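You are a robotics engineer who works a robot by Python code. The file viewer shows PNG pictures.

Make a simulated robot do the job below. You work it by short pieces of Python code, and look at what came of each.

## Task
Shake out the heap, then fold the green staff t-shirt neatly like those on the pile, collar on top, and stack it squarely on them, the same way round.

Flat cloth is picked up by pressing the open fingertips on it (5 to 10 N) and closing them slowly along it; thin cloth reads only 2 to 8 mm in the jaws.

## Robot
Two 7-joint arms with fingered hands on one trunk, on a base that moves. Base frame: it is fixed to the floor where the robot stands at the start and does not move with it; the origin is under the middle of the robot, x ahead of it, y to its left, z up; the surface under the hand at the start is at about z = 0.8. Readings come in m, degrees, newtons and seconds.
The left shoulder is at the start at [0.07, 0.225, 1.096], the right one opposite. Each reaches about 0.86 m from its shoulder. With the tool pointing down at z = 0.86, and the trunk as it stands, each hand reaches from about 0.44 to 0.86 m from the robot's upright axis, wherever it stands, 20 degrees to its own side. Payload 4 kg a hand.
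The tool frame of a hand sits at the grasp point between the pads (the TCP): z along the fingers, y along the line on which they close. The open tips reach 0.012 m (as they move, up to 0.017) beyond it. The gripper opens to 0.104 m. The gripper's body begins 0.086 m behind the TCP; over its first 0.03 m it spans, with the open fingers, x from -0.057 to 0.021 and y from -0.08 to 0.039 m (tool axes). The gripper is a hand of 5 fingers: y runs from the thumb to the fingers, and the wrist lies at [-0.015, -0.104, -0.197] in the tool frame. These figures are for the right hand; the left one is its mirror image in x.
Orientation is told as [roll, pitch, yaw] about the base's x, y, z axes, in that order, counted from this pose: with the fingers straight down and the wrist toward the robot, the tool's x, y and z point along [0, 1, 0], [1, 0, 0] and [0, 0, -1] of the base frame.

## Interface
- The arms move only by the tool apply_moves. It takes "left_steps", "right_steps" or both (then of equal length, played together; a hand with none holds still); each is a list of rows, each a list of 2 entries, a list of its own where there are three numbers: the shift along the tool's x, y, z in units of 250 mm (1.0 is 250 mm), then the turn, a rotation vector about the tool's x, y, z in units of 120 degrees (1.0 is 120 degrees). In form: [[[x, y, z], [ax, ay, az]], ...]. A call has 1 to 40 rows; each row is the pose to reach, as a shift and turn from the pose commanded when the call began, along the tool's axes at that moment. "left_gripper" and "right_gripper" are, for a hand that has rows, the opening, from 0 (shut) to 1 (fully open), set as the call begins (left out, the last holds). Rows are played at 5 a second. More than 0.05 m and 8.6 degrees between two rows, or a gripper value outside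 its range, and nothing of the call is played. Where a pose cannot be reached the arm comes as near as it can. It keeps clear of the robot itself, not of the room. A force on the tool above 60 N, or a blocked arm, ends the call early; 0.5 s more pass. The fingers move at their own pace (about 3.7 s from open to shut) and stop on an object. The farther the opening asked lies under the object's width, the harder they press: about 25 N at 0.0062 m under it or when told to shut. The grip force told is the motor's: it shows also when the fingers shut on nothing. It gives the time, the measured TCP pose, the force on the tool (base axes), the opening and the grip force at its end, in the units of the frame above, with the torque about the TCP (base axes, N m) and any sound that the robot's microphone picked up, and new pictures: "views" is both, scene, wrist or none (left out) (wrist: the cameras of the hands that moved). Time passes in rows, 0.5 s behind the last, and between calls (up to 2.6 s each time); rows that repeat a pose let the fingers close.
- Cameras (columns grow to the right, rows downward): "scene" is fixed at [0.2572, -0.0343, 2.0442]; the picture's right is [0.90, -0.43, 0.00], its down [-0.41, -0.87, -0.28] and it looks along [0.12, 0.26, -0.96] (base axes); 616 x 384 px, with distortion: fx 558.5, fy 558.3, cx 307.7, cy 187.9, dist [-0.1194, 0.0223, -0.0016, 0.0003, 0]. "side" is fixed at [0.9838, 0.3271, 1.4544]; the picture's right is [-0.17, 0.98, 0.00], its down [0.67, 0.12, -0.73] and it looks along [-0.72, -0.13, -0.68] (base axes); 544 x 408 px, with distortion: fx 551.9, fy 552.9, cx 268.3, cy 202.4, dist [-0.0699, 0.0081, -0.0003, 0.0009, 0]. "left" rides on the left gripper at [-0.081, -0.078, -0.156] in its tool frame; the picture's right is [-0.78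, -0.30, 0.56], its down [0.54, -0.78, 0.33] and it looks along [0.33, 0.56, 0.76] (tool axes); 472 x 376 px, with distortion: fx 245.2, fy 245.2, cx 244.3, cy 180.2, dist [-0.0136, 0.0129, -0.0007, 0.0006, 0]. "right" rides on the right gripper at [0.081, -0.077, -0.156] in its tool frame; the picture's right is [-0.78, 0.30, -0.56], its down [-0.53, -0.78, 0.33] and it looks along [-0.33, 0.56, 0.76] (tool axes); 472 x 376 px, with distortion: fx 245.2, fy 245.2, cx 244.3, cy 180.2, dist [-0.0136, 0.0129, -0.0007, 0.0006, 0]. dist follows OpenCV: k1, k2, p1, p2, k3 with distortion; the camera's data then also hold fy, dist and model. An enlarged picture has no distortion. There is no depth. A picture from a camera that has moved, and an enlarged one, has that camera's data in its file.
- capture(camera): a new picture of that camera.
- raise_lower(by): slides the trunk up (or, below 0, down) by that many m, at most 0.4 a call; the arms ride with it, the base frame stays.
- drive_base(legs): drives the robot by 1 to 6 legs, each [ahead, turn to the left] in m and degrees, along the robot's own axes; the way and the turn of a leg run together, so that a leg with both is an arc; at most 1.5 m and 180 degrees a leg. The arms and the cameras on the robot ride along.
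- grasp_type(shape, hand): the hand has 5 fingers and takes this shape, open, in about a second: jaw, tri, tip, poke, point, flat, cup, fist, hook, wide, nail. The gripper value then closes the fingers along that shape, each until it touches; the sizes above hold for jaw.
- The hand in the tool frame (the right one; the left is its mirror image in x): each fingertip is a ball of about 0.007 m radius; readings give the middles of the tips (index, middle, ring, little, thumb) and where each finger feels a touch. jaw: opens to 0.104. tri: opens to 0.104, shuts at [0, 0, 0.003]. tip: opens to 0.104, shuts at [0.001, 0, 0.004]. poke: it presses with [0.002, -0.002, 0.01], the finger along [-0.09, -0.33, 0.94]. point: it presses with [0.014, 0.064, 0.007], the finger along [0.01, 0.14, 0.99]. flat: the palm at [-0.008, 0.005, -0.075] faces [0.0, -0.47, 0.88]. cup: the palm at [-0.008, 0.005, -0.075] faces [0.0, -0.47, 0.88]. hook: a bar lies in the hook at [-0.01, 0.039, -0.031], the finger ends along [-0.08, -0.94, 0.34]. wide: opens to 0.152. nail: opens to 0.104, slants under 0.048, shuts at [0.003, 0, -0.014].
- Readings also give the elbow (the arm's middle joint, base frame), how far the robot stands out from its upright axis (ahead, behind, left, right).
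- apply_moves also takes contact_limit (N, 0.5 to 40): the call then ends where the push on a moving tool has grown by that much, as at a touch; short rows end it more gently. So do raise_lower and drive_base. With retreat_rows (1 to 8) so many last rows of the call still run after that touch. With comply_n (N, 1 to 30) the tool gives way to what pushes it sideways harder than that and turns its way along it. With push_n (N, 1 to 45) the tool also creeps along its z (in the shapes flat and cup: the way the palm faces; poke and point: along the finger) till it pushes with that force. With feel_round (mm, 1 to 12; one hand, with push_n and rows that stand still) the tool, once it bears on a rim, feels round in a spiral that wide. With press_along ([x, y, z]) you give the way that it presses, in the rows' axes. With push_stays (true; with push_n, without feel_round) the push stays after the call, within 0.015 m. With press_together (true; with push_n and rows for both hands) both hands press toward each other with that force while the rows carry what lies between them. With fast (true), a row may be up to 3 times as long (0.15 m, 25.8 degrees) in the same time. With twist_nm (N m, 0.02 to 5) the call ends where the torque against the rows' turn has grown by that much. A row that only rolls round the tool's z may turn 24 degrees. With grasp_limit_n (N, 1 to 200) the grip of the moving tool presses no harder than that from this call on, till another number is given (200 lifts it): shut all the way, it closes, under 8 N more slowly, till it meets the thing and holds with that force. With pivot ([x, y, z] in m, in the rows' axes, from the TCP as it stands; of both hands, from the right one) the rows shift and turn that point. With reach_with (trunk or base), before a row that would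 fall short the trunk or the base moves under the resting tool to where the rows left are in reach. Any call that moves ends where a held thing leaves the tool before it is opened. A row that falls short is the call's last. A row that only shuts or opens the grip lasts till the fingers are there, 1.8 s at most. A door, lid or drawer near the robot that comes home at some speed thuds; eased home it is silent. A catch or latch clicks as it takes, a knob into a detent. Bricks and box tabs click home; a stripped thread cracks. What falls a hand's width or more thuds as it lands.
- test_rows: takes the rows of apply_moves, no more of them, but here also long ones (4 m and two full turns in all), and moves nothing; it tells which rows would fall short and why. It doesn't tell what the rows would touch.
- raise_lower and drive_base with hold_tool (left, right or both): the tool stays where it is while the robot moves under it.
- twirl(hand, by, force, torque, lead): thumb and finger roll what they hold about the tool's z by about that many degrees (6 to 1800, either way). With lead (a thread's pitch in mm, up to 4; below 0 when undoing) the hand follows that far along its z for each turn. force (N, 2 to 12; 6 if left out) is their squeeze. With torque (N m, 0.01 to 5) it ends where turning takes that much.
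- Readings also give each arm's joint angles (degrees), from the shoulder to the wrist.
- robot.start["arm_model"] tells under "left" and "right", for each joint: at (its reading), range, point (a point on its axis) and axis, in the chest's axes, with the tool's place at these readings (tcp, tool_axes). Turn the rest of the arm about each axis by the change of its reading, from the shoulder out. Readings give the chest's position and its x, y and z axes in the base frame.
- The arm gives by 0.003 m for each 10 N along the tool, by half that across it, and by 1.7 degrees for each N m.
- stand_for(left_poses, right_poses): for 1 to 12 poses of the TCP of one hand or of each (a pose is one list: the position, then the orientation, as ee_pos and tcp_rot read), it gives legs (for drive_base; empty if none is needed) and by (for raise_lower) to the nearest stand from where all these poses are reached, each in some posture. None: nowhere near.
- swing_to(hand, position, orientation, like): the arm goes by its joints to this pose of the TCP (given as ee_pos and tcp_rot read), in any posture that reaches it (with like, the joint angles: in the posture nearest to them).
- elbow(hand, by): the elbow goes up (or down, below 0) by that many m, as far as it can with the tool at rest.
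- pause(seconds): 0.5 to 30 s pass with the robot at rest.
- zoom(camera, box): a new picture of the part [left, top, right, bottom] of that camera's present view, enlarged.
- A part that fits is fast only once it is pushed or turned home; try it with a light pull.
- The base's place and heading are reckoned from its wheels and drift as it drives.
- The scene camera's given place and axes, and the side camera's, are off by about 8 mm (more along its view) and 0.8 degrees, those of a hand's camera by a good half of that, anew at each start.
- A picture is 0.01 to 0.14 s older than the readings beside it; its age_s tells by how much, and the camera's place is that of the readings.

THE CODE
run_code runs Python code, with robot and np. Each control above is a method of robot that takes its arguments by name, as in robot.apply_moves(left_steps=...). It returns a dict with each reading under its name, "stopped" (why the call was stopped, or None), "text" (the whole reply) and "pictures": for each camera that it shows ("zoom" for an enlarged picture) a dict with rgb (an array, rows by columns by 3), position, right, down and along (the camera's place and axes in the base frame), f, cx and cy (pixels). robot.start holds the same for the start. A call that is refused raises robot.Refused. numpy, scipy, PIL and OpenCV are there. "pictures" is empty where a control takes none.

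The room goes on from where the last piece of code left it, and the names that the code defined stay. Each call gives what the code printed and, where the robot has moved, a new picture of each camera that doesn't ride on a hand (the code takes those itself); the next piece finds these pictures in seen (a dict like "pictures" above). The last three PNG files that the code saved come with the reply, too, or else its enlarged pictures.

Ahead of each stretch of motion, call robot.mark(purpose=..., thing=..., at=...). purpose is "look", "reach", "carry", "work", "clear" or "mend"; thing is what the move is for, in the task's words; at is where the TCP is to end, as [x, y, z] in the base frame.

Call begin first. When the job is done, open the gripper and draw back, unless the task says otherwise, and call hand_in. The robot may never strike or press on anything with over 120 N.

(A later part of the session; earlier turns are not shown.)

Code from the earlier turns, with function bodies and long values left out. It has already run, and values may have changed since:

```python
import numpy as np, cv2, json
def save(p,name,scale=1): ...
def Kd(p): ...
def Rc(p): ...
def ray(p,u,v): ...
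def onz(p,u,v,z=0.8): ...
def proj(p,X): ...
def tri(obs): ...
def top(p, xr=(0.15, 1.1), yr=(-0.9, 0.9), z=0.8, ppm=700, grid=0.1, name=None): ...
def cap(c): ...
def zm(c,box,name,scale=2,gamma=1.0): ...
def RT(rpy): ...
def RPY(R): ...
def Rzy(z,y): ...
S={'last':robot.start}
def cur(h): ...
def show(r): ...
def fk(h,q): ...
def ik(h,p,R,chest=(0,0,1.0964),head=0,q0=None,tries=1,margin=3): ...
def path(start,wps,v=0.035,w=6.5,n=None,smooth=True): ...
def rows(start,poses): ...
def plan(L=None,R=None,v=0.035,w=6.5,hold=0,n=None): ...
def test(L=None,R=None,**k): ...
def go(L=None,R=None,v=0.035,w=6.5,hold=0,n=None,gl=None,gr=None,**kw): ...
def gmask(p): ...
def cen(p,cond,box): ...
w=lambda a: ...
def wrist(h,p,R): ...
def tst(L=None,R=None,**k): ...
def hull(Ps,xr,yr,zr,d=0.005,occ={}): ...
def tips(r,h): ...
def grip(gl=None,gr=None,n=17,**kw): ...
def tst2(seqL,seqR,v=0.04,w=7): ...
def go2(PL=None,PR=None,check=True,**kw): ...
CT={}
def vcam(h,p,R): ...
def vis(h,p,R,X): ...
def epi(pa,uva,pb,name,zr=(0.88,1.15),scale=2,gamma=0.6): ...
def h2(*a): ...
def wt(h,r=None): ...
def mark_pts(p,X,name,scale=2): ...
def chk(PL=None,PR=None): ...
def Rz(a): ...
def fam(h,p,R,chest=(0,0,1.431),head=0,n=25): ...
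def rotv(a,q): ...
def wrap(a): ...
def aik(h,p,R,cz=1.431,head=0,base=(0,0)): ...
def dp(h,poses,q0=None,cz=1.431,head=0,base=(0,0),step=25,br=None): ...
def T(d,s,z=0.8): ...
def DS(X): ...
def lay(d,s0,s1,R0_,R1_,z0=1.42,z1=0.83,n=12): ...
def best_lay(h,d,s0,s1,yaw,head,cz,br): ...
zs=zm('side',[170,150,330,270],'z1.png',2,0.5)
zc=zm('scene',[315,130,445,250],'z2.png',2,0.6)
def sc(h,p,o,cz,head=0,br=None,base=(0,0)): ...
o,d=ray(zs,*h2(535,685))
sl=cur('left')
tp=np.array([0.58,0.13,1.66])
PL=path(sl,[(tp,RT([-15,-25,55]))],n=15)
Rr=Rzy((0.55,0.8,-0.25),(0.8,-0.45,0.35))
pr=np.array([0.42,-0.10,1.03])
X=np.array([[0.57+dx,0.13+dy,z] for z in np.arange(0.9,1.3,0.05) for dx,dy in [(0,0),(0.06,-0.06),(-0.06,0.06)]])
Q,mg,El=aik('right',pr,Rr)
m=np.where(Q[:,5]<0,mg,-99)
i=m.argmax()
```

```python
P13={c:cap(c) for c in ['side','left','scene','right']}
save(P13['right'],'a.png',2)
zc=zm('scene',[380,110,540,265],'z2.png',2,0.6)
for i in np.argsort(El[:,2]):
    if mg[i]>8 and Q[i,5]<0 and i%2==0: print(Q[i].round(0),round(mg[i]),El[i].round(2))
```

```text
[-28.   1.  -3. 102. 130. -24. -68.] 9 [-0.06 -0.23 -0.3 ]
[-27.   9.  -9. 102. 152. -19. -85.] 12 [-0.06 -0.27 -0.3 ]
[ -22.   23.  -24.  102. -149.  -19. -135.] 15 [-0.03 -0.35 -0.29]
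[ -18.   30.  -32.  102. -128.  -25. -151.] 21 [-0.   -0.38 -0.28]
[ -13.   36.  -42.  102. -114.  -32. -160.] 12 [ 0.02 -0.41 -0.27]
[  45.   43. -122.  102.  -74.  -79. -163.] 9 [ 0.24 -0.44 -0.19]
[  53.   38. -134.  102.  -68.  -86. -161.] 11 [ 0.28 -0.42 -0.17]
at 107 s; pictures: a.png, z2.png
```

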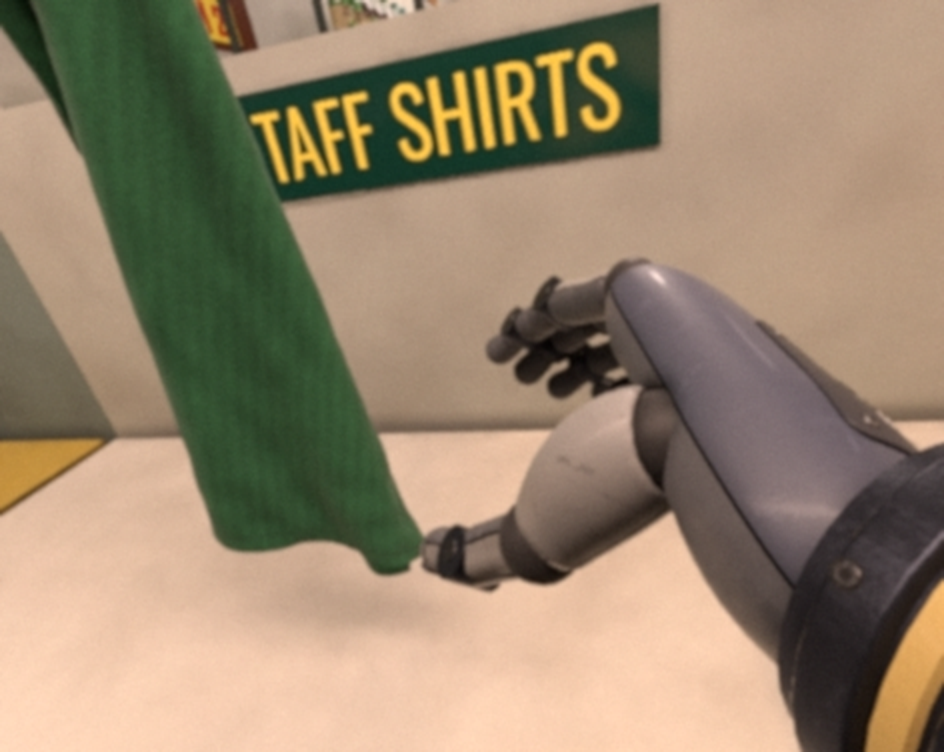

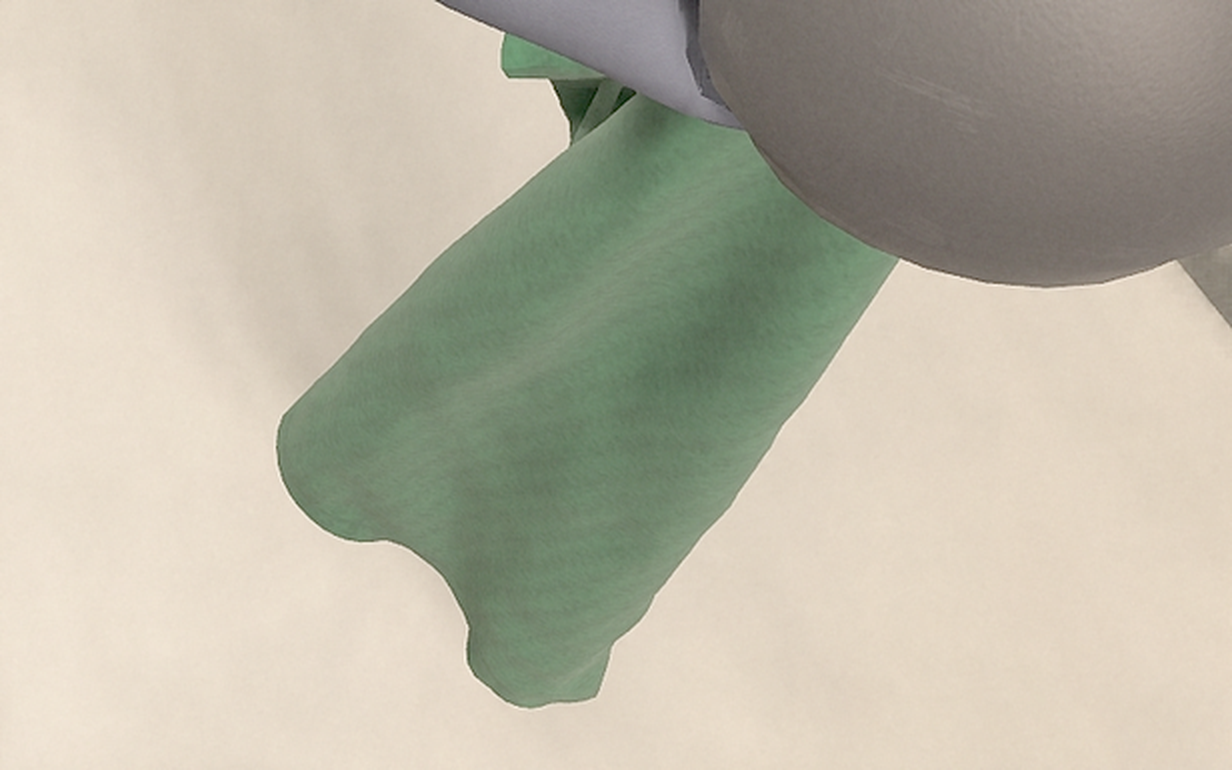

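```python
P13={c:cap(c) for c in ['side','left','scene','right']}
zs=zm('side',[0,110,260,320],'z1.png',2,0.5)
save(P13['left'],'a.png',2)
zr=zm('right',[0,0,330,310],'z3.png',2,0.5)
```

```text
at 108 s; pictures: z1.png, a.png, z3.png
```

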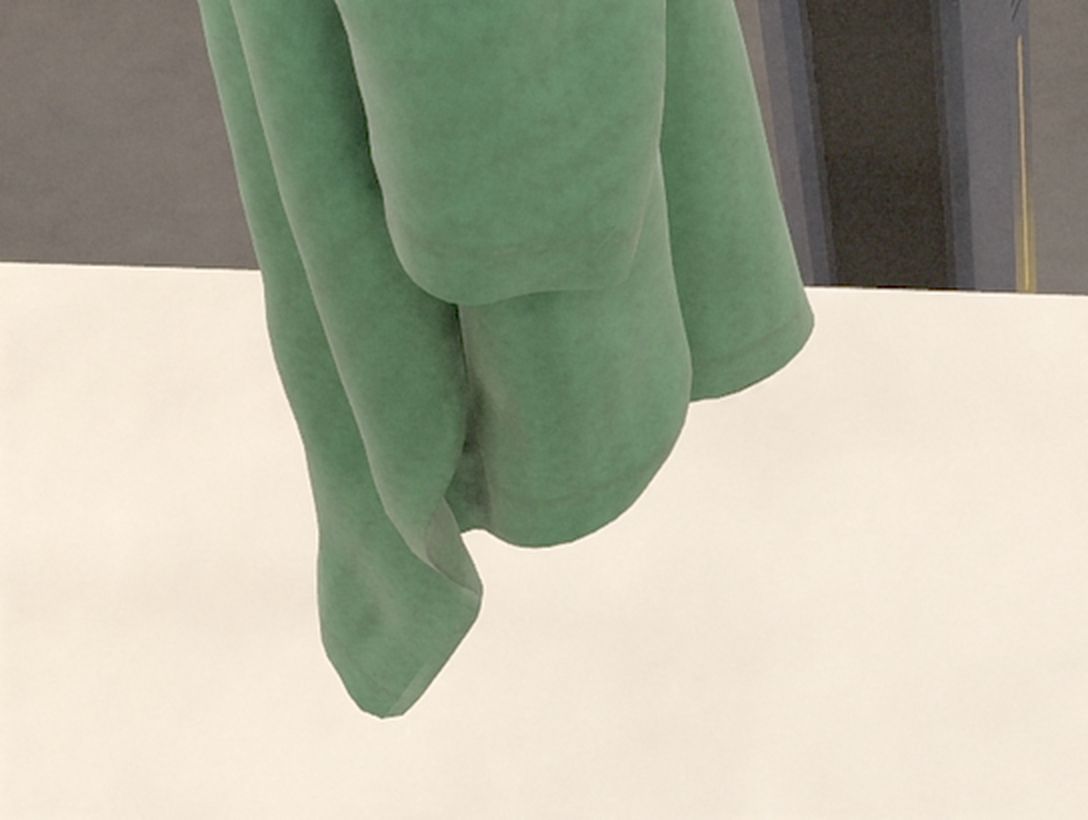

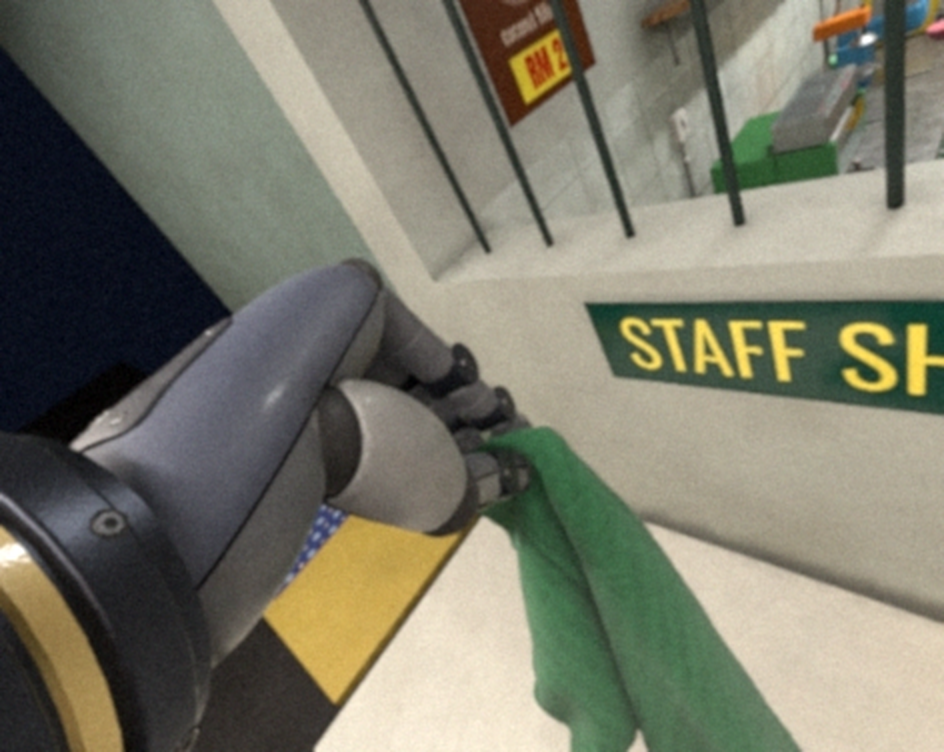

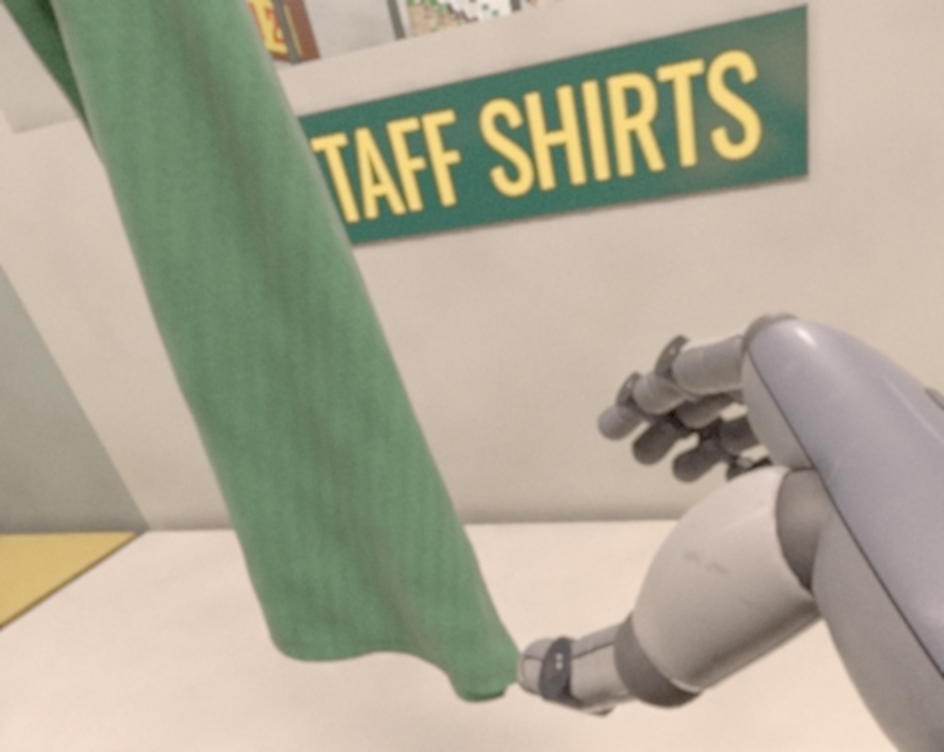

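```python
P13={c:cap(c) for c in ['side','scene','right']}
zs=zm('side',[30,220,170,325],'z1.png',2,0.5)
zc=zm('scene',[400,190,500,262],'z2.png',2,0.6)
zr=zm('right',[130,220,240,305],'z3.png',2,0.5)
H=hull([P13[c] for c in ['scene','side','right']],(0.52,0.72),(-0.05,0.2),(0.86,1.02))
for z in np.unique(H[:,2])[::2]:
    h=H[abs(H[:,2]-z)<1e-4]; print(round(z,3),len(h),h[:,:2].min(0).round(3),h[:,:2].max(0).round(3),h[:,:2].mean(0).round(3))
def listfam(h,p,R,cz=1.431,head=0,mn=8,every=2):
    o=aik(h,p,R,cz,head)
    if o is None: print('out of reach'); return
    Q,mg,El=o
    for i in range(len(Q)):
        if mg[i]>mn and i%every==0: print(Q[i].round(0),round(mg[i]),El[i].round(2))
Rr=Rzy((0.6,0.7,-0.45),(0.75,-0.65,0)); print(RPY(Rr))
listfam('right',(0.56,0.0,0.98),Rr)
```

```text
0.86 18 [0.705 0.145] [0.715 0.195] [0.713 0.176]
0.87 7 [0.71 0.17] [0.715 0.195] [0.714 0.184]
0.88 1 [0.715 0.195] [0.715 0.195] [0.715 0.195]
0.93 17 [0.595 0.035] [0.62 0.05] [0.609 0.045]
0.94 52 [0.585 0.03 ] [0.63 0.06] [0.606 0.046]
0.95 84 [0.575 0.025] [0.635 0.065] [0.605 0.046]
0.96 122 [0.57 0.02] [0.645 0.07 ] [0.604 0.046]
0.97 143 [0.565 0.015] [0.65  0.075] [0.603 0.048]
0.98 167 [0.56  0.015] [0.655 0.1  ] [0.602 0.052]
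0.99 207 [0.555 0.015] [0.66  0.115] [0.599 0.059]
1.0 269 [0.55  0.015] [0.67  0.125] [0.597 0.068]
1.01 352 [0.54  0.015] [0.675 0.14 ] [0.594 0.076]
1.02 435 [0.535 0.01 ] [0.68  0.155] [0.59  0.082]
[ 63.98323121   0.12341573 -40.66153317]
[  64.   13. -131.   84.  -19.  -72. -155.] 16 [ 0.36 -0.29 -0.15]
[  59.   17. -122.   84.  -24.  -69. -162.] 10 [ 0.34 -0.31 -0.18]
[ 19.  18. -62.  84. -47. -44. 159.] 13 [ 0.18 -0.31 -0.3 ]
[ 13.  15. -52.  84. -49. -39. 152.] 20 [ 0.15 -0.29 -0.31]
[  8.  10. -44.  84. -50. -34. 144.] 18 [ 0.13 -0.27 -0.32]
[  4.   5. -36.  84. -50. -29. 136.] 13 [ 0.11 -0.24 -0.33]
[  59.   17. -122.   84.  156.   69.   18.] 8 [ 0.34 -0.31 -0.18]
[  52.   20. -112.   84.  151.   66.   12.] 13 [ 0.32 -0.32 -0.2 ]
[  46.   22. -102.   84.  147.   62.    5.] 17 [ 0.29 -0.33 -0.22]
[ 39.  23. -92.  84. 143.  58.  -1.] 21 [ 0.27 -0.33 -0.24]
[ 32.  22. -81.  84. 139.  54.  -8.] 25 [ 0.24 -0.33 -0.26]
[ 25.  21. -71.  84. 136.  49. -14.] 28 [ 0.21 -0.33 -0.28]
[ 19.  18. -62.  84. 133.  44. -21.] 26 [ 0.18 -0.31 -0.3 ]
[ 13.  15. -52.  84. 131.  39. -28.] 23 [ 0.15 -0.29 -0.31]
[  8.  10. -44.  84. 130.  34. -36.] 18 [ 0.13 -0.27 -0.32]
[  4.   5. -36.  84. 130.  29. -44.] 13 [ 0.11 -0.24 -0.33]
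at 108 s; pictures: z1.png, z2.png, z3.png
```

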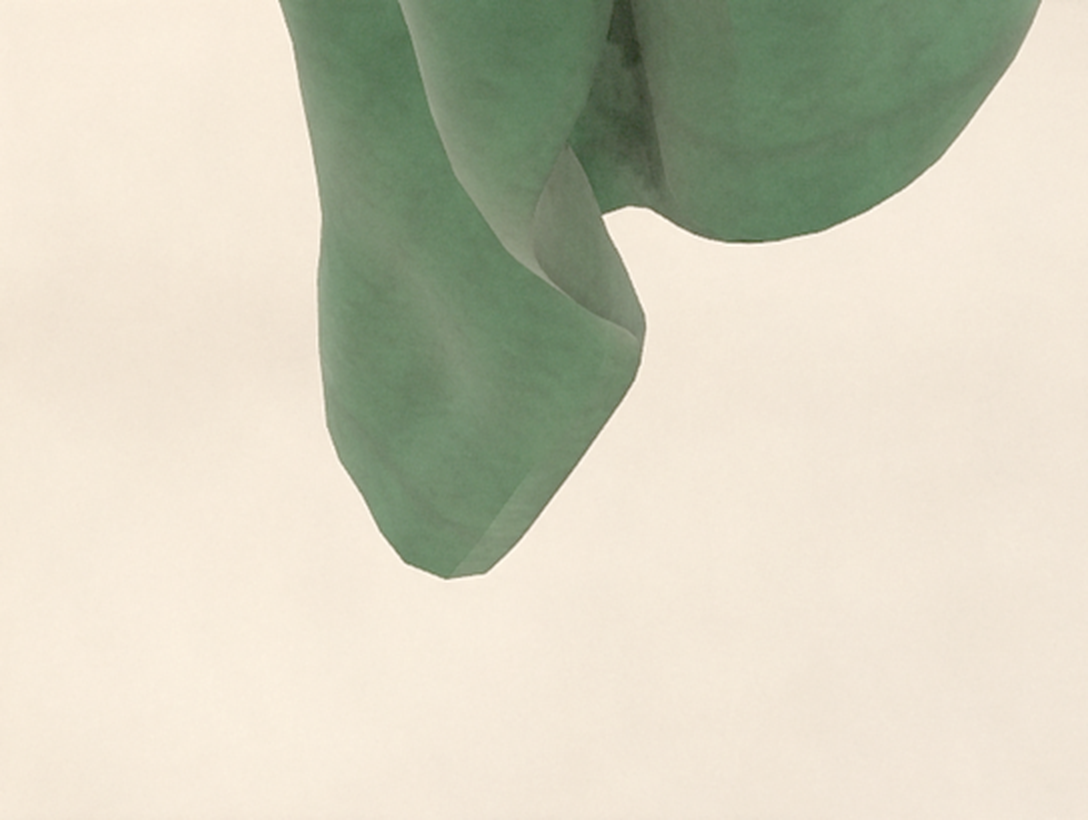

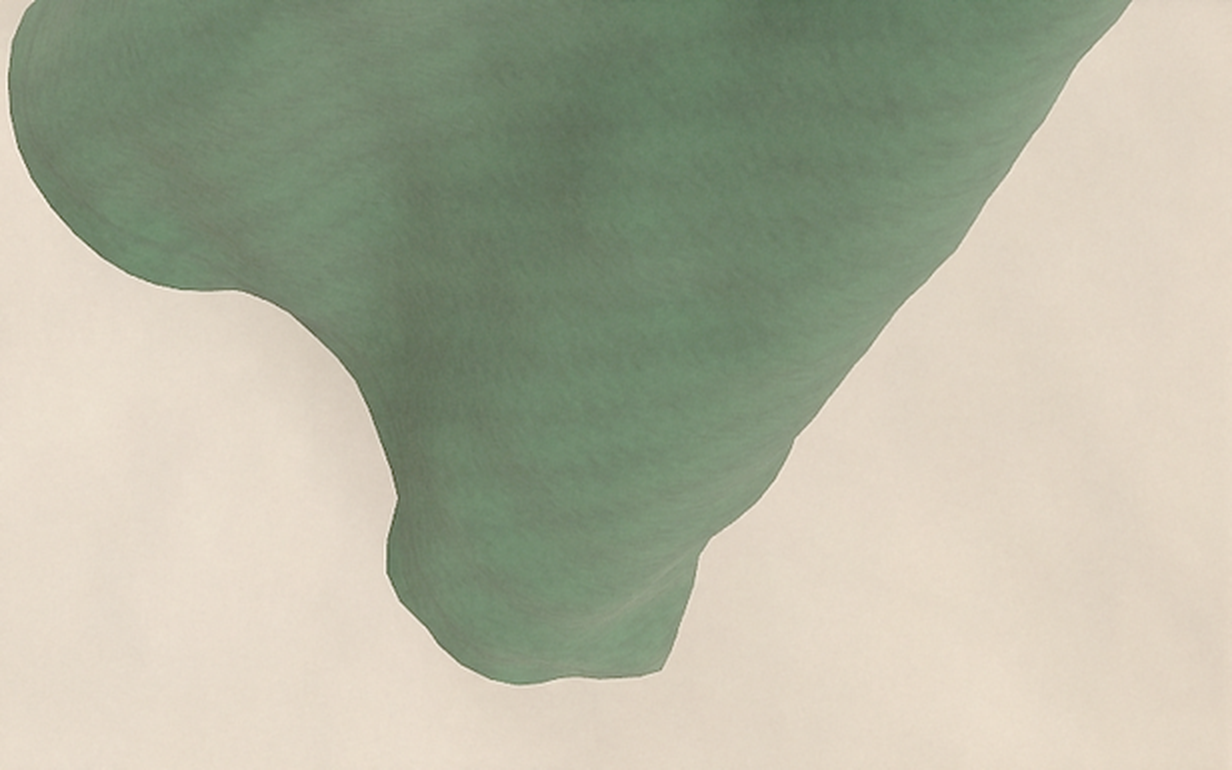

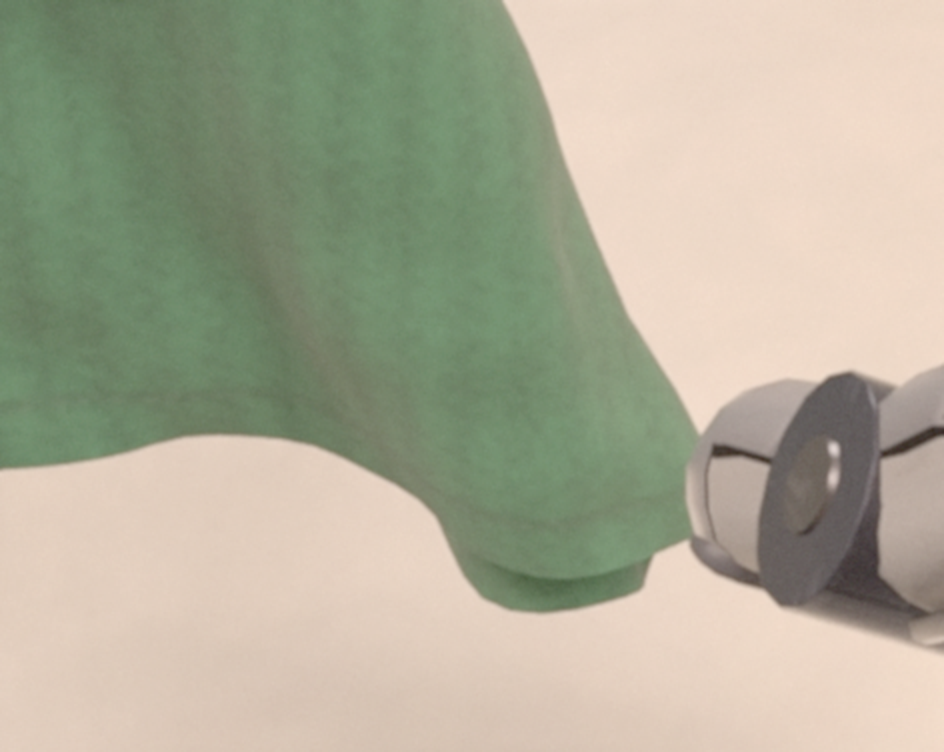

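```python
sr=cur('right'); q=np.array(S['last']['right_joint angles'])
g=np.array([0.612,0.045,0.952])
def seq(start,W): 
    return path(start,[(np.array(p),RT(o) if len(np.shape(o))==1 else o) for p,o in W],v=0.03,w=6,smooth=False)
for az,dz in [(50,-0.45),(65,-0.4)]:
  Rr=Rzy((np.cos(np.radians(az)),np.sin(np.radians(az)),dz),(np.sin(np.radians(az)),-np.cos(np.radians(az)),0))
  W=[(g-0.08*Rr[:,2],Rr),(g,Rr),((0.55,-0.2,1.2),(35,0,-10)),((0.66,-0.22,0.86),(25,-15,-5)),((0.45,0.0,0.92),(0,0,0)),((0.42,0.0,0.81),(0,0,0)),((0.5,-0.2,1.45),(20,-30,0)),(T(0.58,-0.22,1.42),(20,-65,7)),(T(0.3,-0.22,1.1),(15,-20,7)),(T(0.03,-0.22,0.83),(15,15,7)),(T(0.25,-0.22,0.83),(0,0,7))]
  for k in range(2,len(W)+1,1):
    ps=seq(sr,W[:k]); v,kk,tr=dp('right',ps,q0=q,cz=1.43)
    ps2=seq(W[0],W[1:k]); Q,mg,_=aik('right',*W[0]); i=np.where((Q[:,5]<0)&(Q[:,6]>0),mg,-99).argmax(); v2,k2,tr2=dp('right',ps2,q0=Q[i],cz=1.43)
    print(az,k,v,None if tr is None else tr[-1].round(0),v2,None if tr2 is None else tr2[-1].round(0))
```

```text
50 2 -60.0 [  70.  -11. -159.   62.    1.  -63. -130.] 9.2 [ 18.   1. -46.  62. -64. -29. 162.]
50 3 -60.0 [ 131.   46. -161.  116.    5.  -15.  161.] 11.6 [ 110.   63. -130.  116.   47.  -26.  104.]
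50 4 -60.0 [  63.   14. -161.   38.  -53.  -32. -135.] 12.1 [ 27.  13. -15.  38.  83. -19. -44.]
50 5 -60.0 [  90.  -20. -162.   94.   36.  -49.  159.] 12.2 [  73.    6. -131.   94.   25.  -66.  125.]
50 6 -60.0 [  68.  -15. -161.   75.   29.  -52.  152.] 12.2 [  52.    6. -126.   75.   10.  -62.  121.]
50 7 -60.0 [ 175.   58. -159.  135.   52.  -31.   99.] 2.0 [ 159.   69. -138.  135.   58.  -43.   86.]
50 8 -60.0 [ 110.    8. -162.   50.  -43.  -42. -153.] 1.9 [ 63.   4.  -9.  50.  76. -20. -51.]
50 9 -60.0 [ 110.   25. -161.  108.  -21.  -43.  169.] 1.9 [ 102.   39. -144.  108.  -13.  -38.  144.]
50 10 -60.0 [  72.   27. -160.  100.  -20.  -39.  165.] 1.9 [  63.   40. -142.  100.  -12.  -34.  139.]
50 11 -60.0 [  74.    8. -161.   71.    3.  -32.  152.] 2.0 [  69.   18. -143.   71.    6.  -33.  129.]
65 2 5.0 [  14.   -3.  -25.   60. -121.    2. -160.] 9.2 [ 17.   1. -34.  60. -67.  -3. 155.]
65 3 5.3 [ 117.   60. -138.  116. -137.   23.  -69.] 13.9 [ 110.   63. -130.  116.   47.  -26.  104.]
65 4 5.3 [  43.   26.  -82.   38. -123.   -8. -138.] 14.1 [ 27.  13. -15.  38.  83. -19. -44.]
65 5 -60.0 [  90.  -20. -162.   94.   36.  -49.  159.] 14.3 [  73.    6. -131.   94.   25.  -66.  125.]
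65 6 -60.0 [  68.  -15. -161.   75.   29.  -52.  152.] 14.2 [  50.    7. -121.   75.    8.  -62.  118.]
65 7 -60.0 [ 175.   58. -159.  135.   52.  -31.   99.] 2.0 [ 159.   69. -138.  135.   58.  -43.   86.]
65 8 -60.0 [ 110.    8. -162.   50.  -43.  -42. -153.] 1.9 [ 63.   4.  -9.  50.  76. -20. -51.]
65 9 -60.0 [ 110.   25. -161.  108.  -21.  -43.  169.] 1.9 [ 102.   39. -144.  108.  -13.  -38.  144.]
65 10 -60.0 [  72.   27. -160.  100.  -20.  -39.  165.] 1.9 [  63.   40. -142.  100.  -12.  -34.  139.]
65 11 -60.0 [  74.    8. -161.   71.    3.  -32.  152.] 2.0 [  69.   18. -143.   71.    6.  -33.  129.]
at 108 s; pictures: none, as the robot has not moved
```

```python
az=55;Rr=Rzy((np.cos(np.radians(az)),np.sin(np.radians(az)),-0.45),(np.sin(np.radians(az)),-np.cos(np.radians(az)),0))
pr=g-0.17*Rr[:,2]; print(pr,RPY(Rr))
Q,mg,El=aik('right',pr,Rr); m=np.where((Q[:,5]<0)&(Q[:,6]>0),mg,-99)
for i in np.argsort(-m)[:4]: print(Q[i].round(0),m[i])
qe=Q[m.argmax()]
for t in np.linspace(0,1,9):
    p,R,_=fk('right',q+(qe-q)*t); p=p+[0,0,1.431]; print(p.round(2),(p+R@CT['right'][0]).round(2))
```

```text
[ 0.52308036 -0.0819904   1.021762  ] [ 6.57722547e+01  1.27222187e-14 -3.50000000e+01]
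[ -0.  26. -37. 102. -34. -27. 134.] 34.235732762119284
[  3.  29. -41. 102. -37. -29. 141.] 31.29495466754537
[ -3.  23. -33. 102. -30. -25. 126.] 31.12951847159719
[ -5.  20. -29. 102. -25. -23. 117.] 27.875928940248556
[ 0.47 -0.13  1.18] [ 0.33 -0.2   1.29]
[ 0.47 -0.11  1.21] [ 0.37 -0.25  1.3 ]
[ 0.49 -0.12  1.22] [ 0.41 -0.3   1.24]
[ 0.52 -0.14  1.21] [ 0.42 -0.3   1.15]
[ 0.54 -0.16  1.17] [ 0.4  -0.25  1.07]
[ 0.54 -0.15  1.12] [ 0.36 -0.17  1.05]
[ 0.54 -0.13  1.07] [ 0.35 -0.11  1.08]
[ 0.53 -0.1   1.04] [ 0.36 -0.1   1.14]
[ 0.52 -0.08  1.02] [ 0.4  -0.13  1.16]
at 108 s; pictures: none, as the robot has not moved
```

```python
robot.mark(purpose='reach',thing='lowest hem corner of the green t-shirt',at=pr.tolist())
r=robot.swing_to(hand='right',position=pr.tolist(),orientation=RPY(Rr).tolist(),like=qe.tolist()); show(r)
P14={c:cap(c) for c in ['side','scene','right']}
save(P14['right'],'a.png',2)
H=hull([P14[c] for c in ['scene','side','right']],(0.52,0.69),(-0.05,0.14),(0.88,1.02))
for z in np.unique(H[:,2])[::2]:
    h=H[abs(H[:,2]-z)<1e-4]; print(round(z,3),len(h),h[:,:2].min(0).round(3),h[:,:2].max(0).round(3),h[:,:2].mean(0).round(3))
```

```text
t 114.0 stopped: None
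  left [0.5797, 0.1293, 1.6598] [-15.0, -25.1, 54.7] F [0.9, -0.6, -1.0] open 0.0 grip 25.0 q [136.7, 13.3, -93.0, 72.7, 63.6, -113.5, 93.9]
  right [0.5234, -0.0823, 1.022] [65.9, -0.3, -34.8] F [-0.7, -1.8, -1.1] open 0.0718 grip 0.0 q [-1.7, 24.4, -34.1, 102.1, -31.8, -25.2, 129.4]
  base [-0.0001, -0.0002, -0.1] chest [0.0004, -0.0001, 1.4313]
0.92 2 [0.61  0.045] [0.615 0.045] [0.612 0.045]
0.93 28 [0.595 0.035] [0.625 0.055] [0.611 0.045]
0.94 60 [0.59  0.025] [0.635 0.06 ] [0.61  0.044]
0.95 99 [0.58 0.02] [0.64  0.065] [0.608 0.045]
0.96 131 [0.57  0.015] [0.645 0.07 ] [0.607 0.045]
0.97 149 [0.565 0.015] [0.655 0.075] [0.608 0.048]
0.98 178 [0.56  0.015] [0.66 0.1 ] [0.609 0.053]
0.99 235 [0.56  0.015] [0.665 0.12 ] [0.605 0.062]
1.0 310 [0.55  0.015] [0.675 0.125] [0.601 0.07 ]
1.01 397 [0.54  0.015] [0.68  0.135] [0.597 0.076]
1.02 455 [0.53  0.015] [0.685 0.135] [0.596 0.081]
at 114 s; pictures: scene, side, a.png
```

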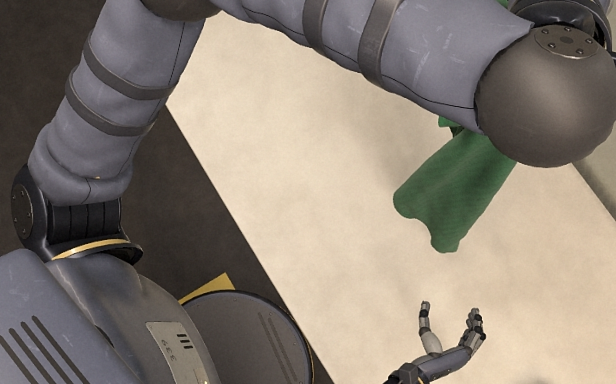

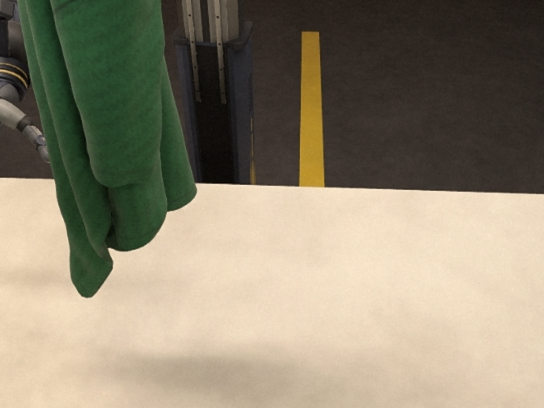

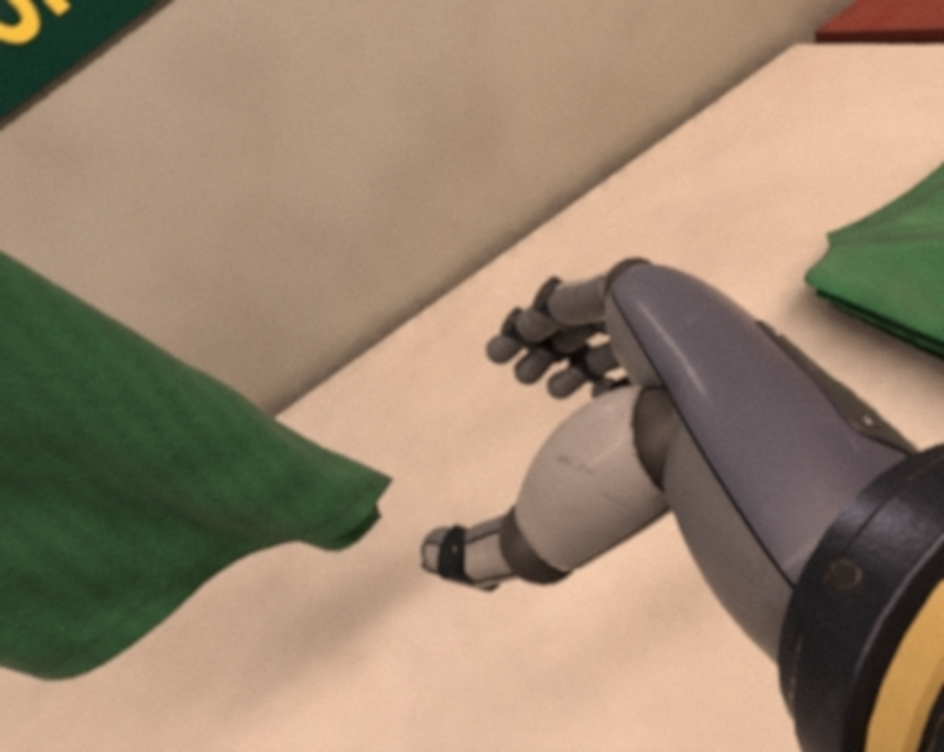

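```python
g=np.array([0.613,0.052,0.953])
robot.mark(purpose='reach',thing='lowest hem corner of the green t-shirt',at=g.tolist())
r=go2(PR=path(cur('right'),[(g,Rr)],n=6))
if r is not None:
    save(cap('right'),'a.png',2)
    r=grip(gr=0.0,n=13)
    save(cap('right'),'b.png',2)
```

```text
t 115.8 stopped: None
  left [0.5793, 0.1289, 1.66] [-15.0, -25.1, 54.7] F [0.4, -0.7, -0.2] open 0.0 grip 24.9 q [136.7, 13.3, -93.0, 72.6, 63.6, -113.5, 93.9]
  right [0.6127, 0.0522, 0.9526] [65.9, 0.3, -35.2] F [-1.4, -1.7, -2.2] open 0.0718 grip 0.1 q [13.2, -5.7, -29.0, 61.3, -66.5, -14.0, 147.2]
  base [-0.0001, -0.0002, -0.1] chest [0.0001, -0.0004, 1.4311]
t 121.9 stopped: None
  left [0.5797, 0.1296, 1.6598] [-15.0, -25.1, 54.7] F [0.4, -1.0, 0.8] open 0.0 grip 24.6 q [136.7, 13.3, -93.0, 72.6, 63.6, -113.5, 93.9]
  right [0.6128, 0.0523, 0.9524] [65.9, 0.3, -35.2] F [-1.4, -2.0, -2.4] open 0.0 grip 24.8 q [13.2, -5.6, -29.1, 61.4, -66.3, -14.1, 147.1]
  base [-0.0001, -0.0002, -0.1] chest [0.0004, 0.0001, 1.4311]
right [[0.0062, 0.003, 0.0037], [-0.0081, 0.0007, 0.005], [-0.028, 0.0002, 0.001], [-0.0428, 0.0011, -0.0118], [0.0006, -0.0099, 0.0038]] []
at 122 s; pictures: scene, side, a.png, b.png
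```

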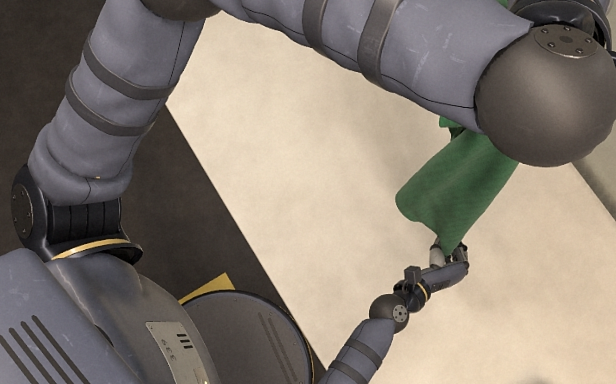

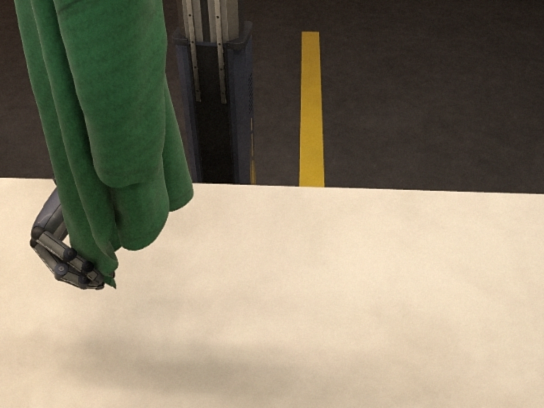

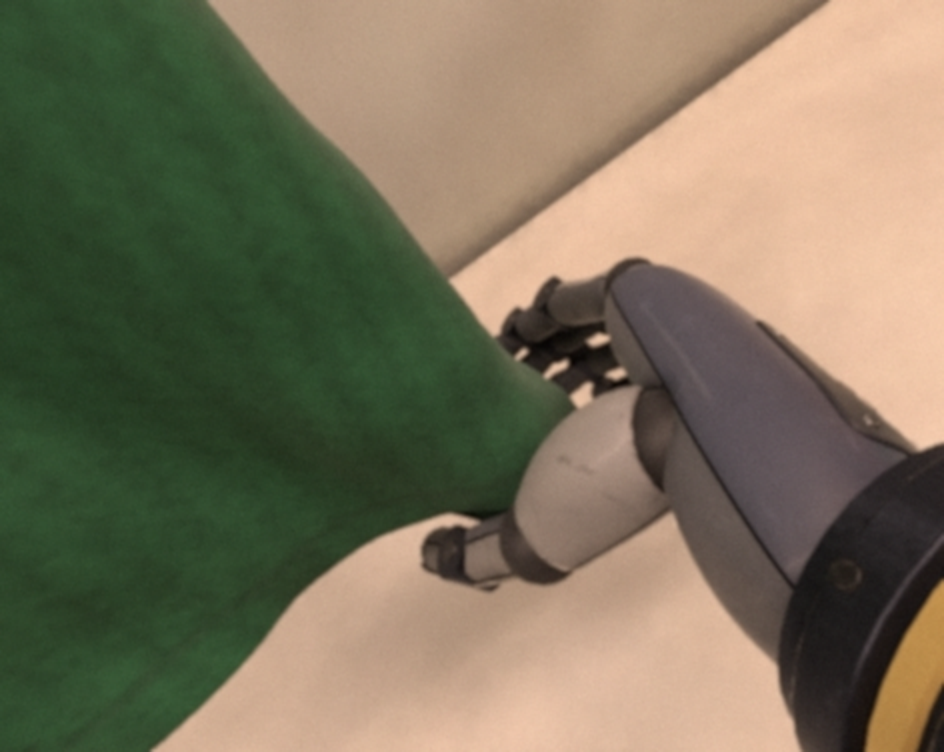

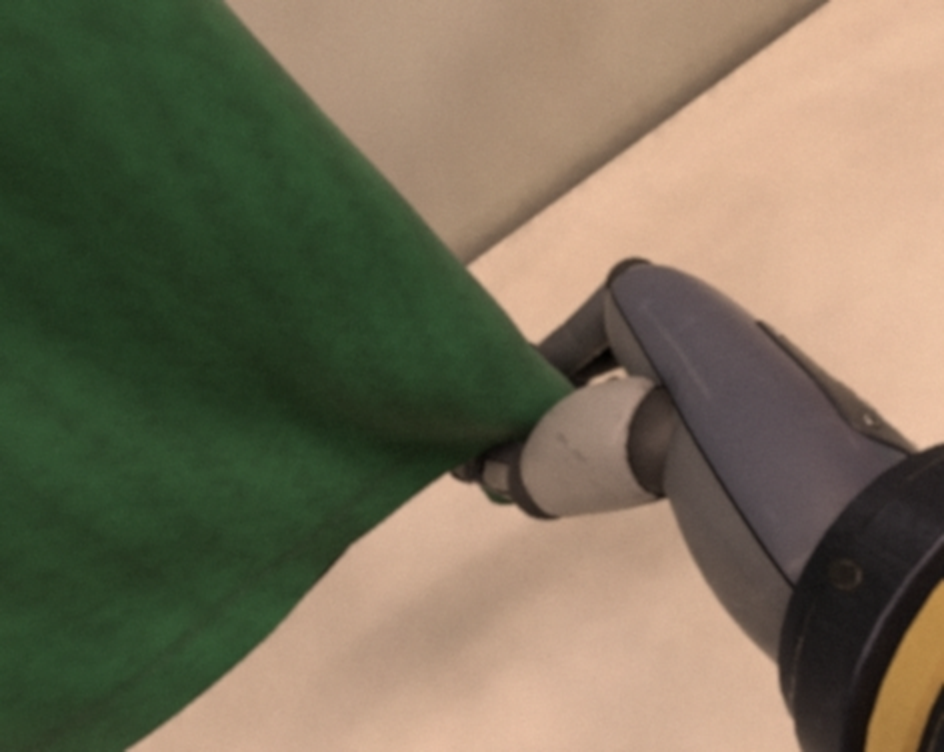

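```python
sl,sr=cur('left'),cur('right')
PL=path(sl,[([0.52,0.33,1.50],RT([-15,-20,20])),([0.46,0.46,1.27],RT([-20,-10,0]))],n=16)
PR=path(sr,[([0.56,-0.08,1.03],RT([50,0,-20])),([0.47,-0.22,1.27],RT([30,-10,0]))],n=16)
print([round(np.linalg.norm(a[0]-b[0]),3) for a,b in zip(PL,PR)])
robot.mark(purpose='work',thing='green t-shirt, spread between the hands',at=[0.47,-0.22,1.27])
r=go2(PL,PR)
P15={c:cap(c) for c in ['side','left','scene','right']}
save(P15['left'],'a.png',2);save(P15['right'],'b.png',2)
```

```text
[np.float64(0.693), np.float64(0.677), np.float64(0.663), np.float64(0.651), np.float64(0.641), np.float64(0.632), np.float64(0.625), np.float64(0.621), np.float64(0.618), np.float64(0.618), np.float64(0.621), np.float64(0.627), np.float64(0.636), np.float64(0.648), np.float64(0.663), np.float64(0.68)]
t 125.8 stopped: None
  left [0.4583, 0.4595, 1.2705] [-20.2, -10.0, 0.2] F [0.1, 0.6, -0.4] open 0.0 grip 24.6 q [112.6, 104.3, -108.1, 108.8, 102.5, -47.0, 4.8]
  right [0.471, -0.2191, 1.271] [29.6, -9.7, 0.0] F [-0.4, 0.7, -2.9] open 0.0 grip 24.9 q [60.4, 83.6, -62.6, 133.6, 61.0, -40.9, 68.6]
  base [-0.0001, -0.0002, -0.1] chest [0.0007, -0.0002, 1.4317]
at 126 s; pictures: scene, side, a.png, b.png
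```

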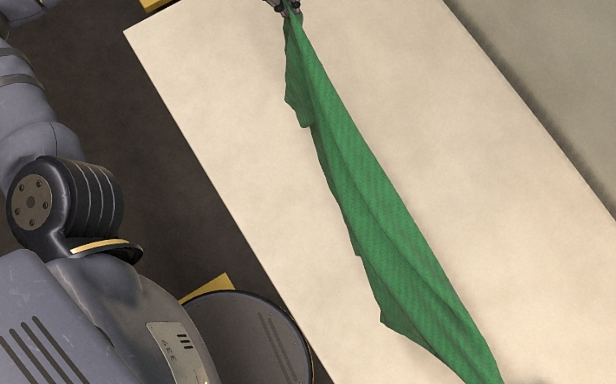

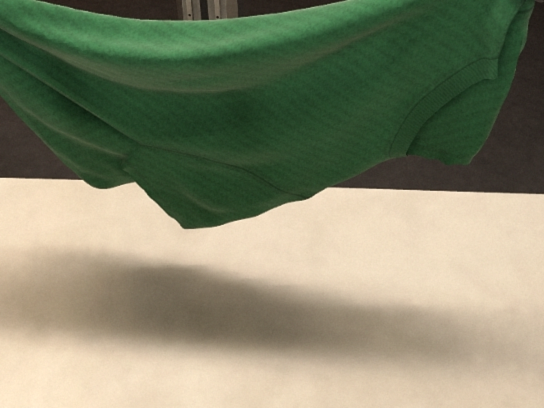

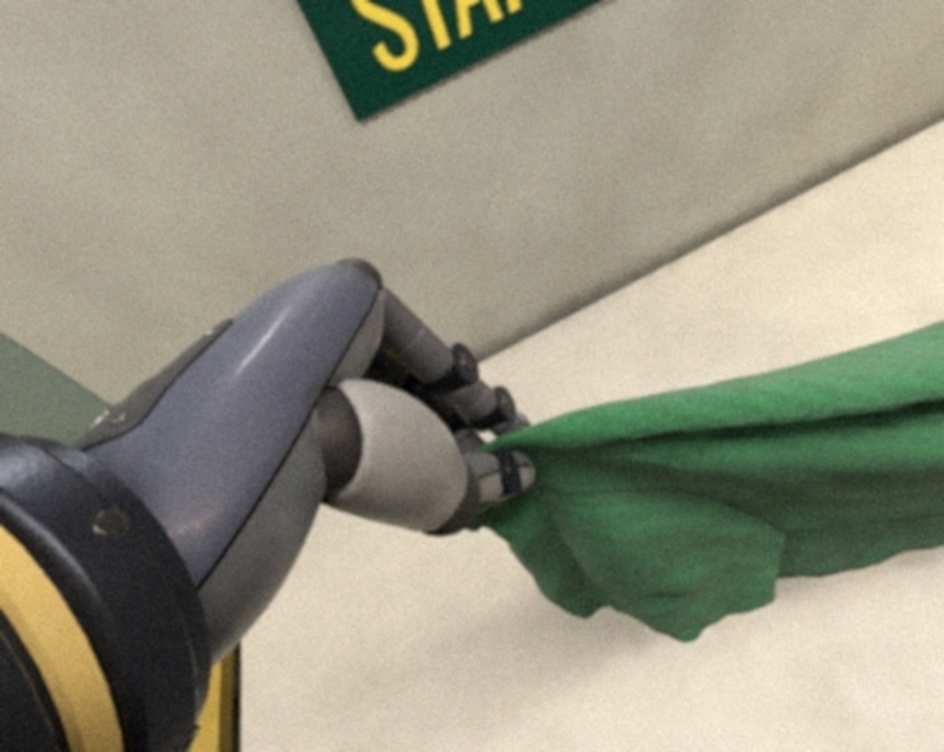

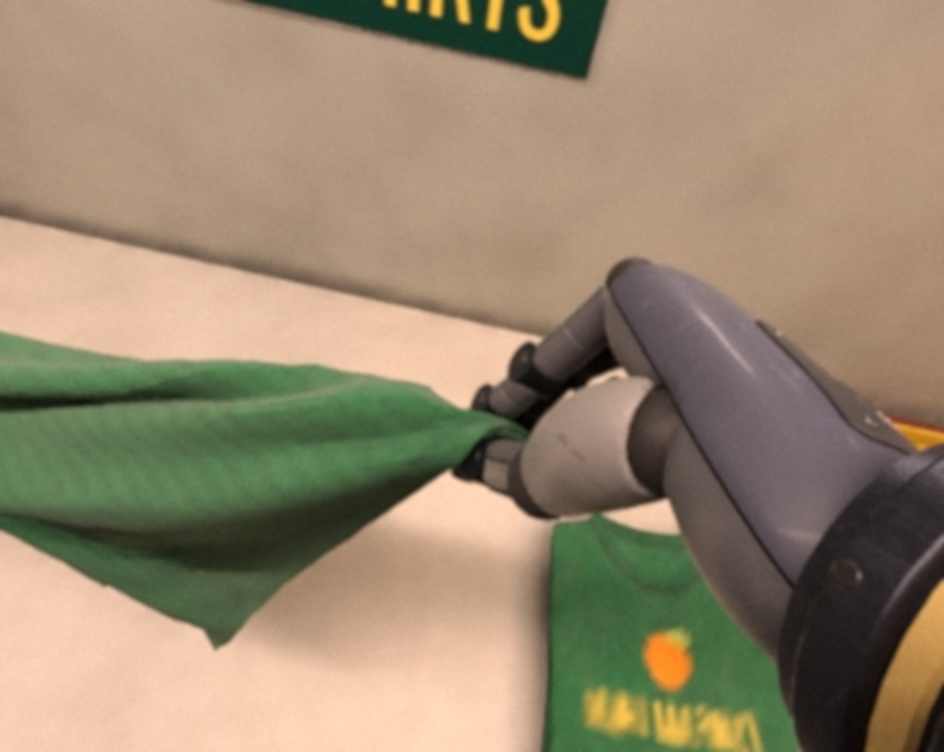

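```python
P15={c:cap(c) for c in ['side','left','scene','right']}
zc=zm('scene',[330,230,470,370],'z2.png',2,0.6)
zs=zm('side',[40,110,330,260],'z1.png',2,0.6)
print(tri([(P15['scene'],382,322),(P15['right'],108,323)]))
print(tri([(P15['scene'],382,322),(P15['right'],108,323),(P15['side'],100,188)]))
print(tri([(P15['scene'],356,254),(P15['side'],185,228)]))
```

```text
(array([ 0.4153139 , -0.04703187,  0.94441277]), [np.float64(0.0051696023879902065), np.float64(0.005169602387990032)])
(array([ 0.41848731, -0.03802303,  0.90966539]), [np.float64(0.010343072118930057), np.float64(0.007123293122535272), np.float64(0.006762809572856579)])
(array([0.43608192, 0.10303075, 0.8663452 ]), [np.float64(0.0001885848406839916), np.float64(0.0001885848406839724)])
at 129 s; pictures: z2.png, z1.png
```

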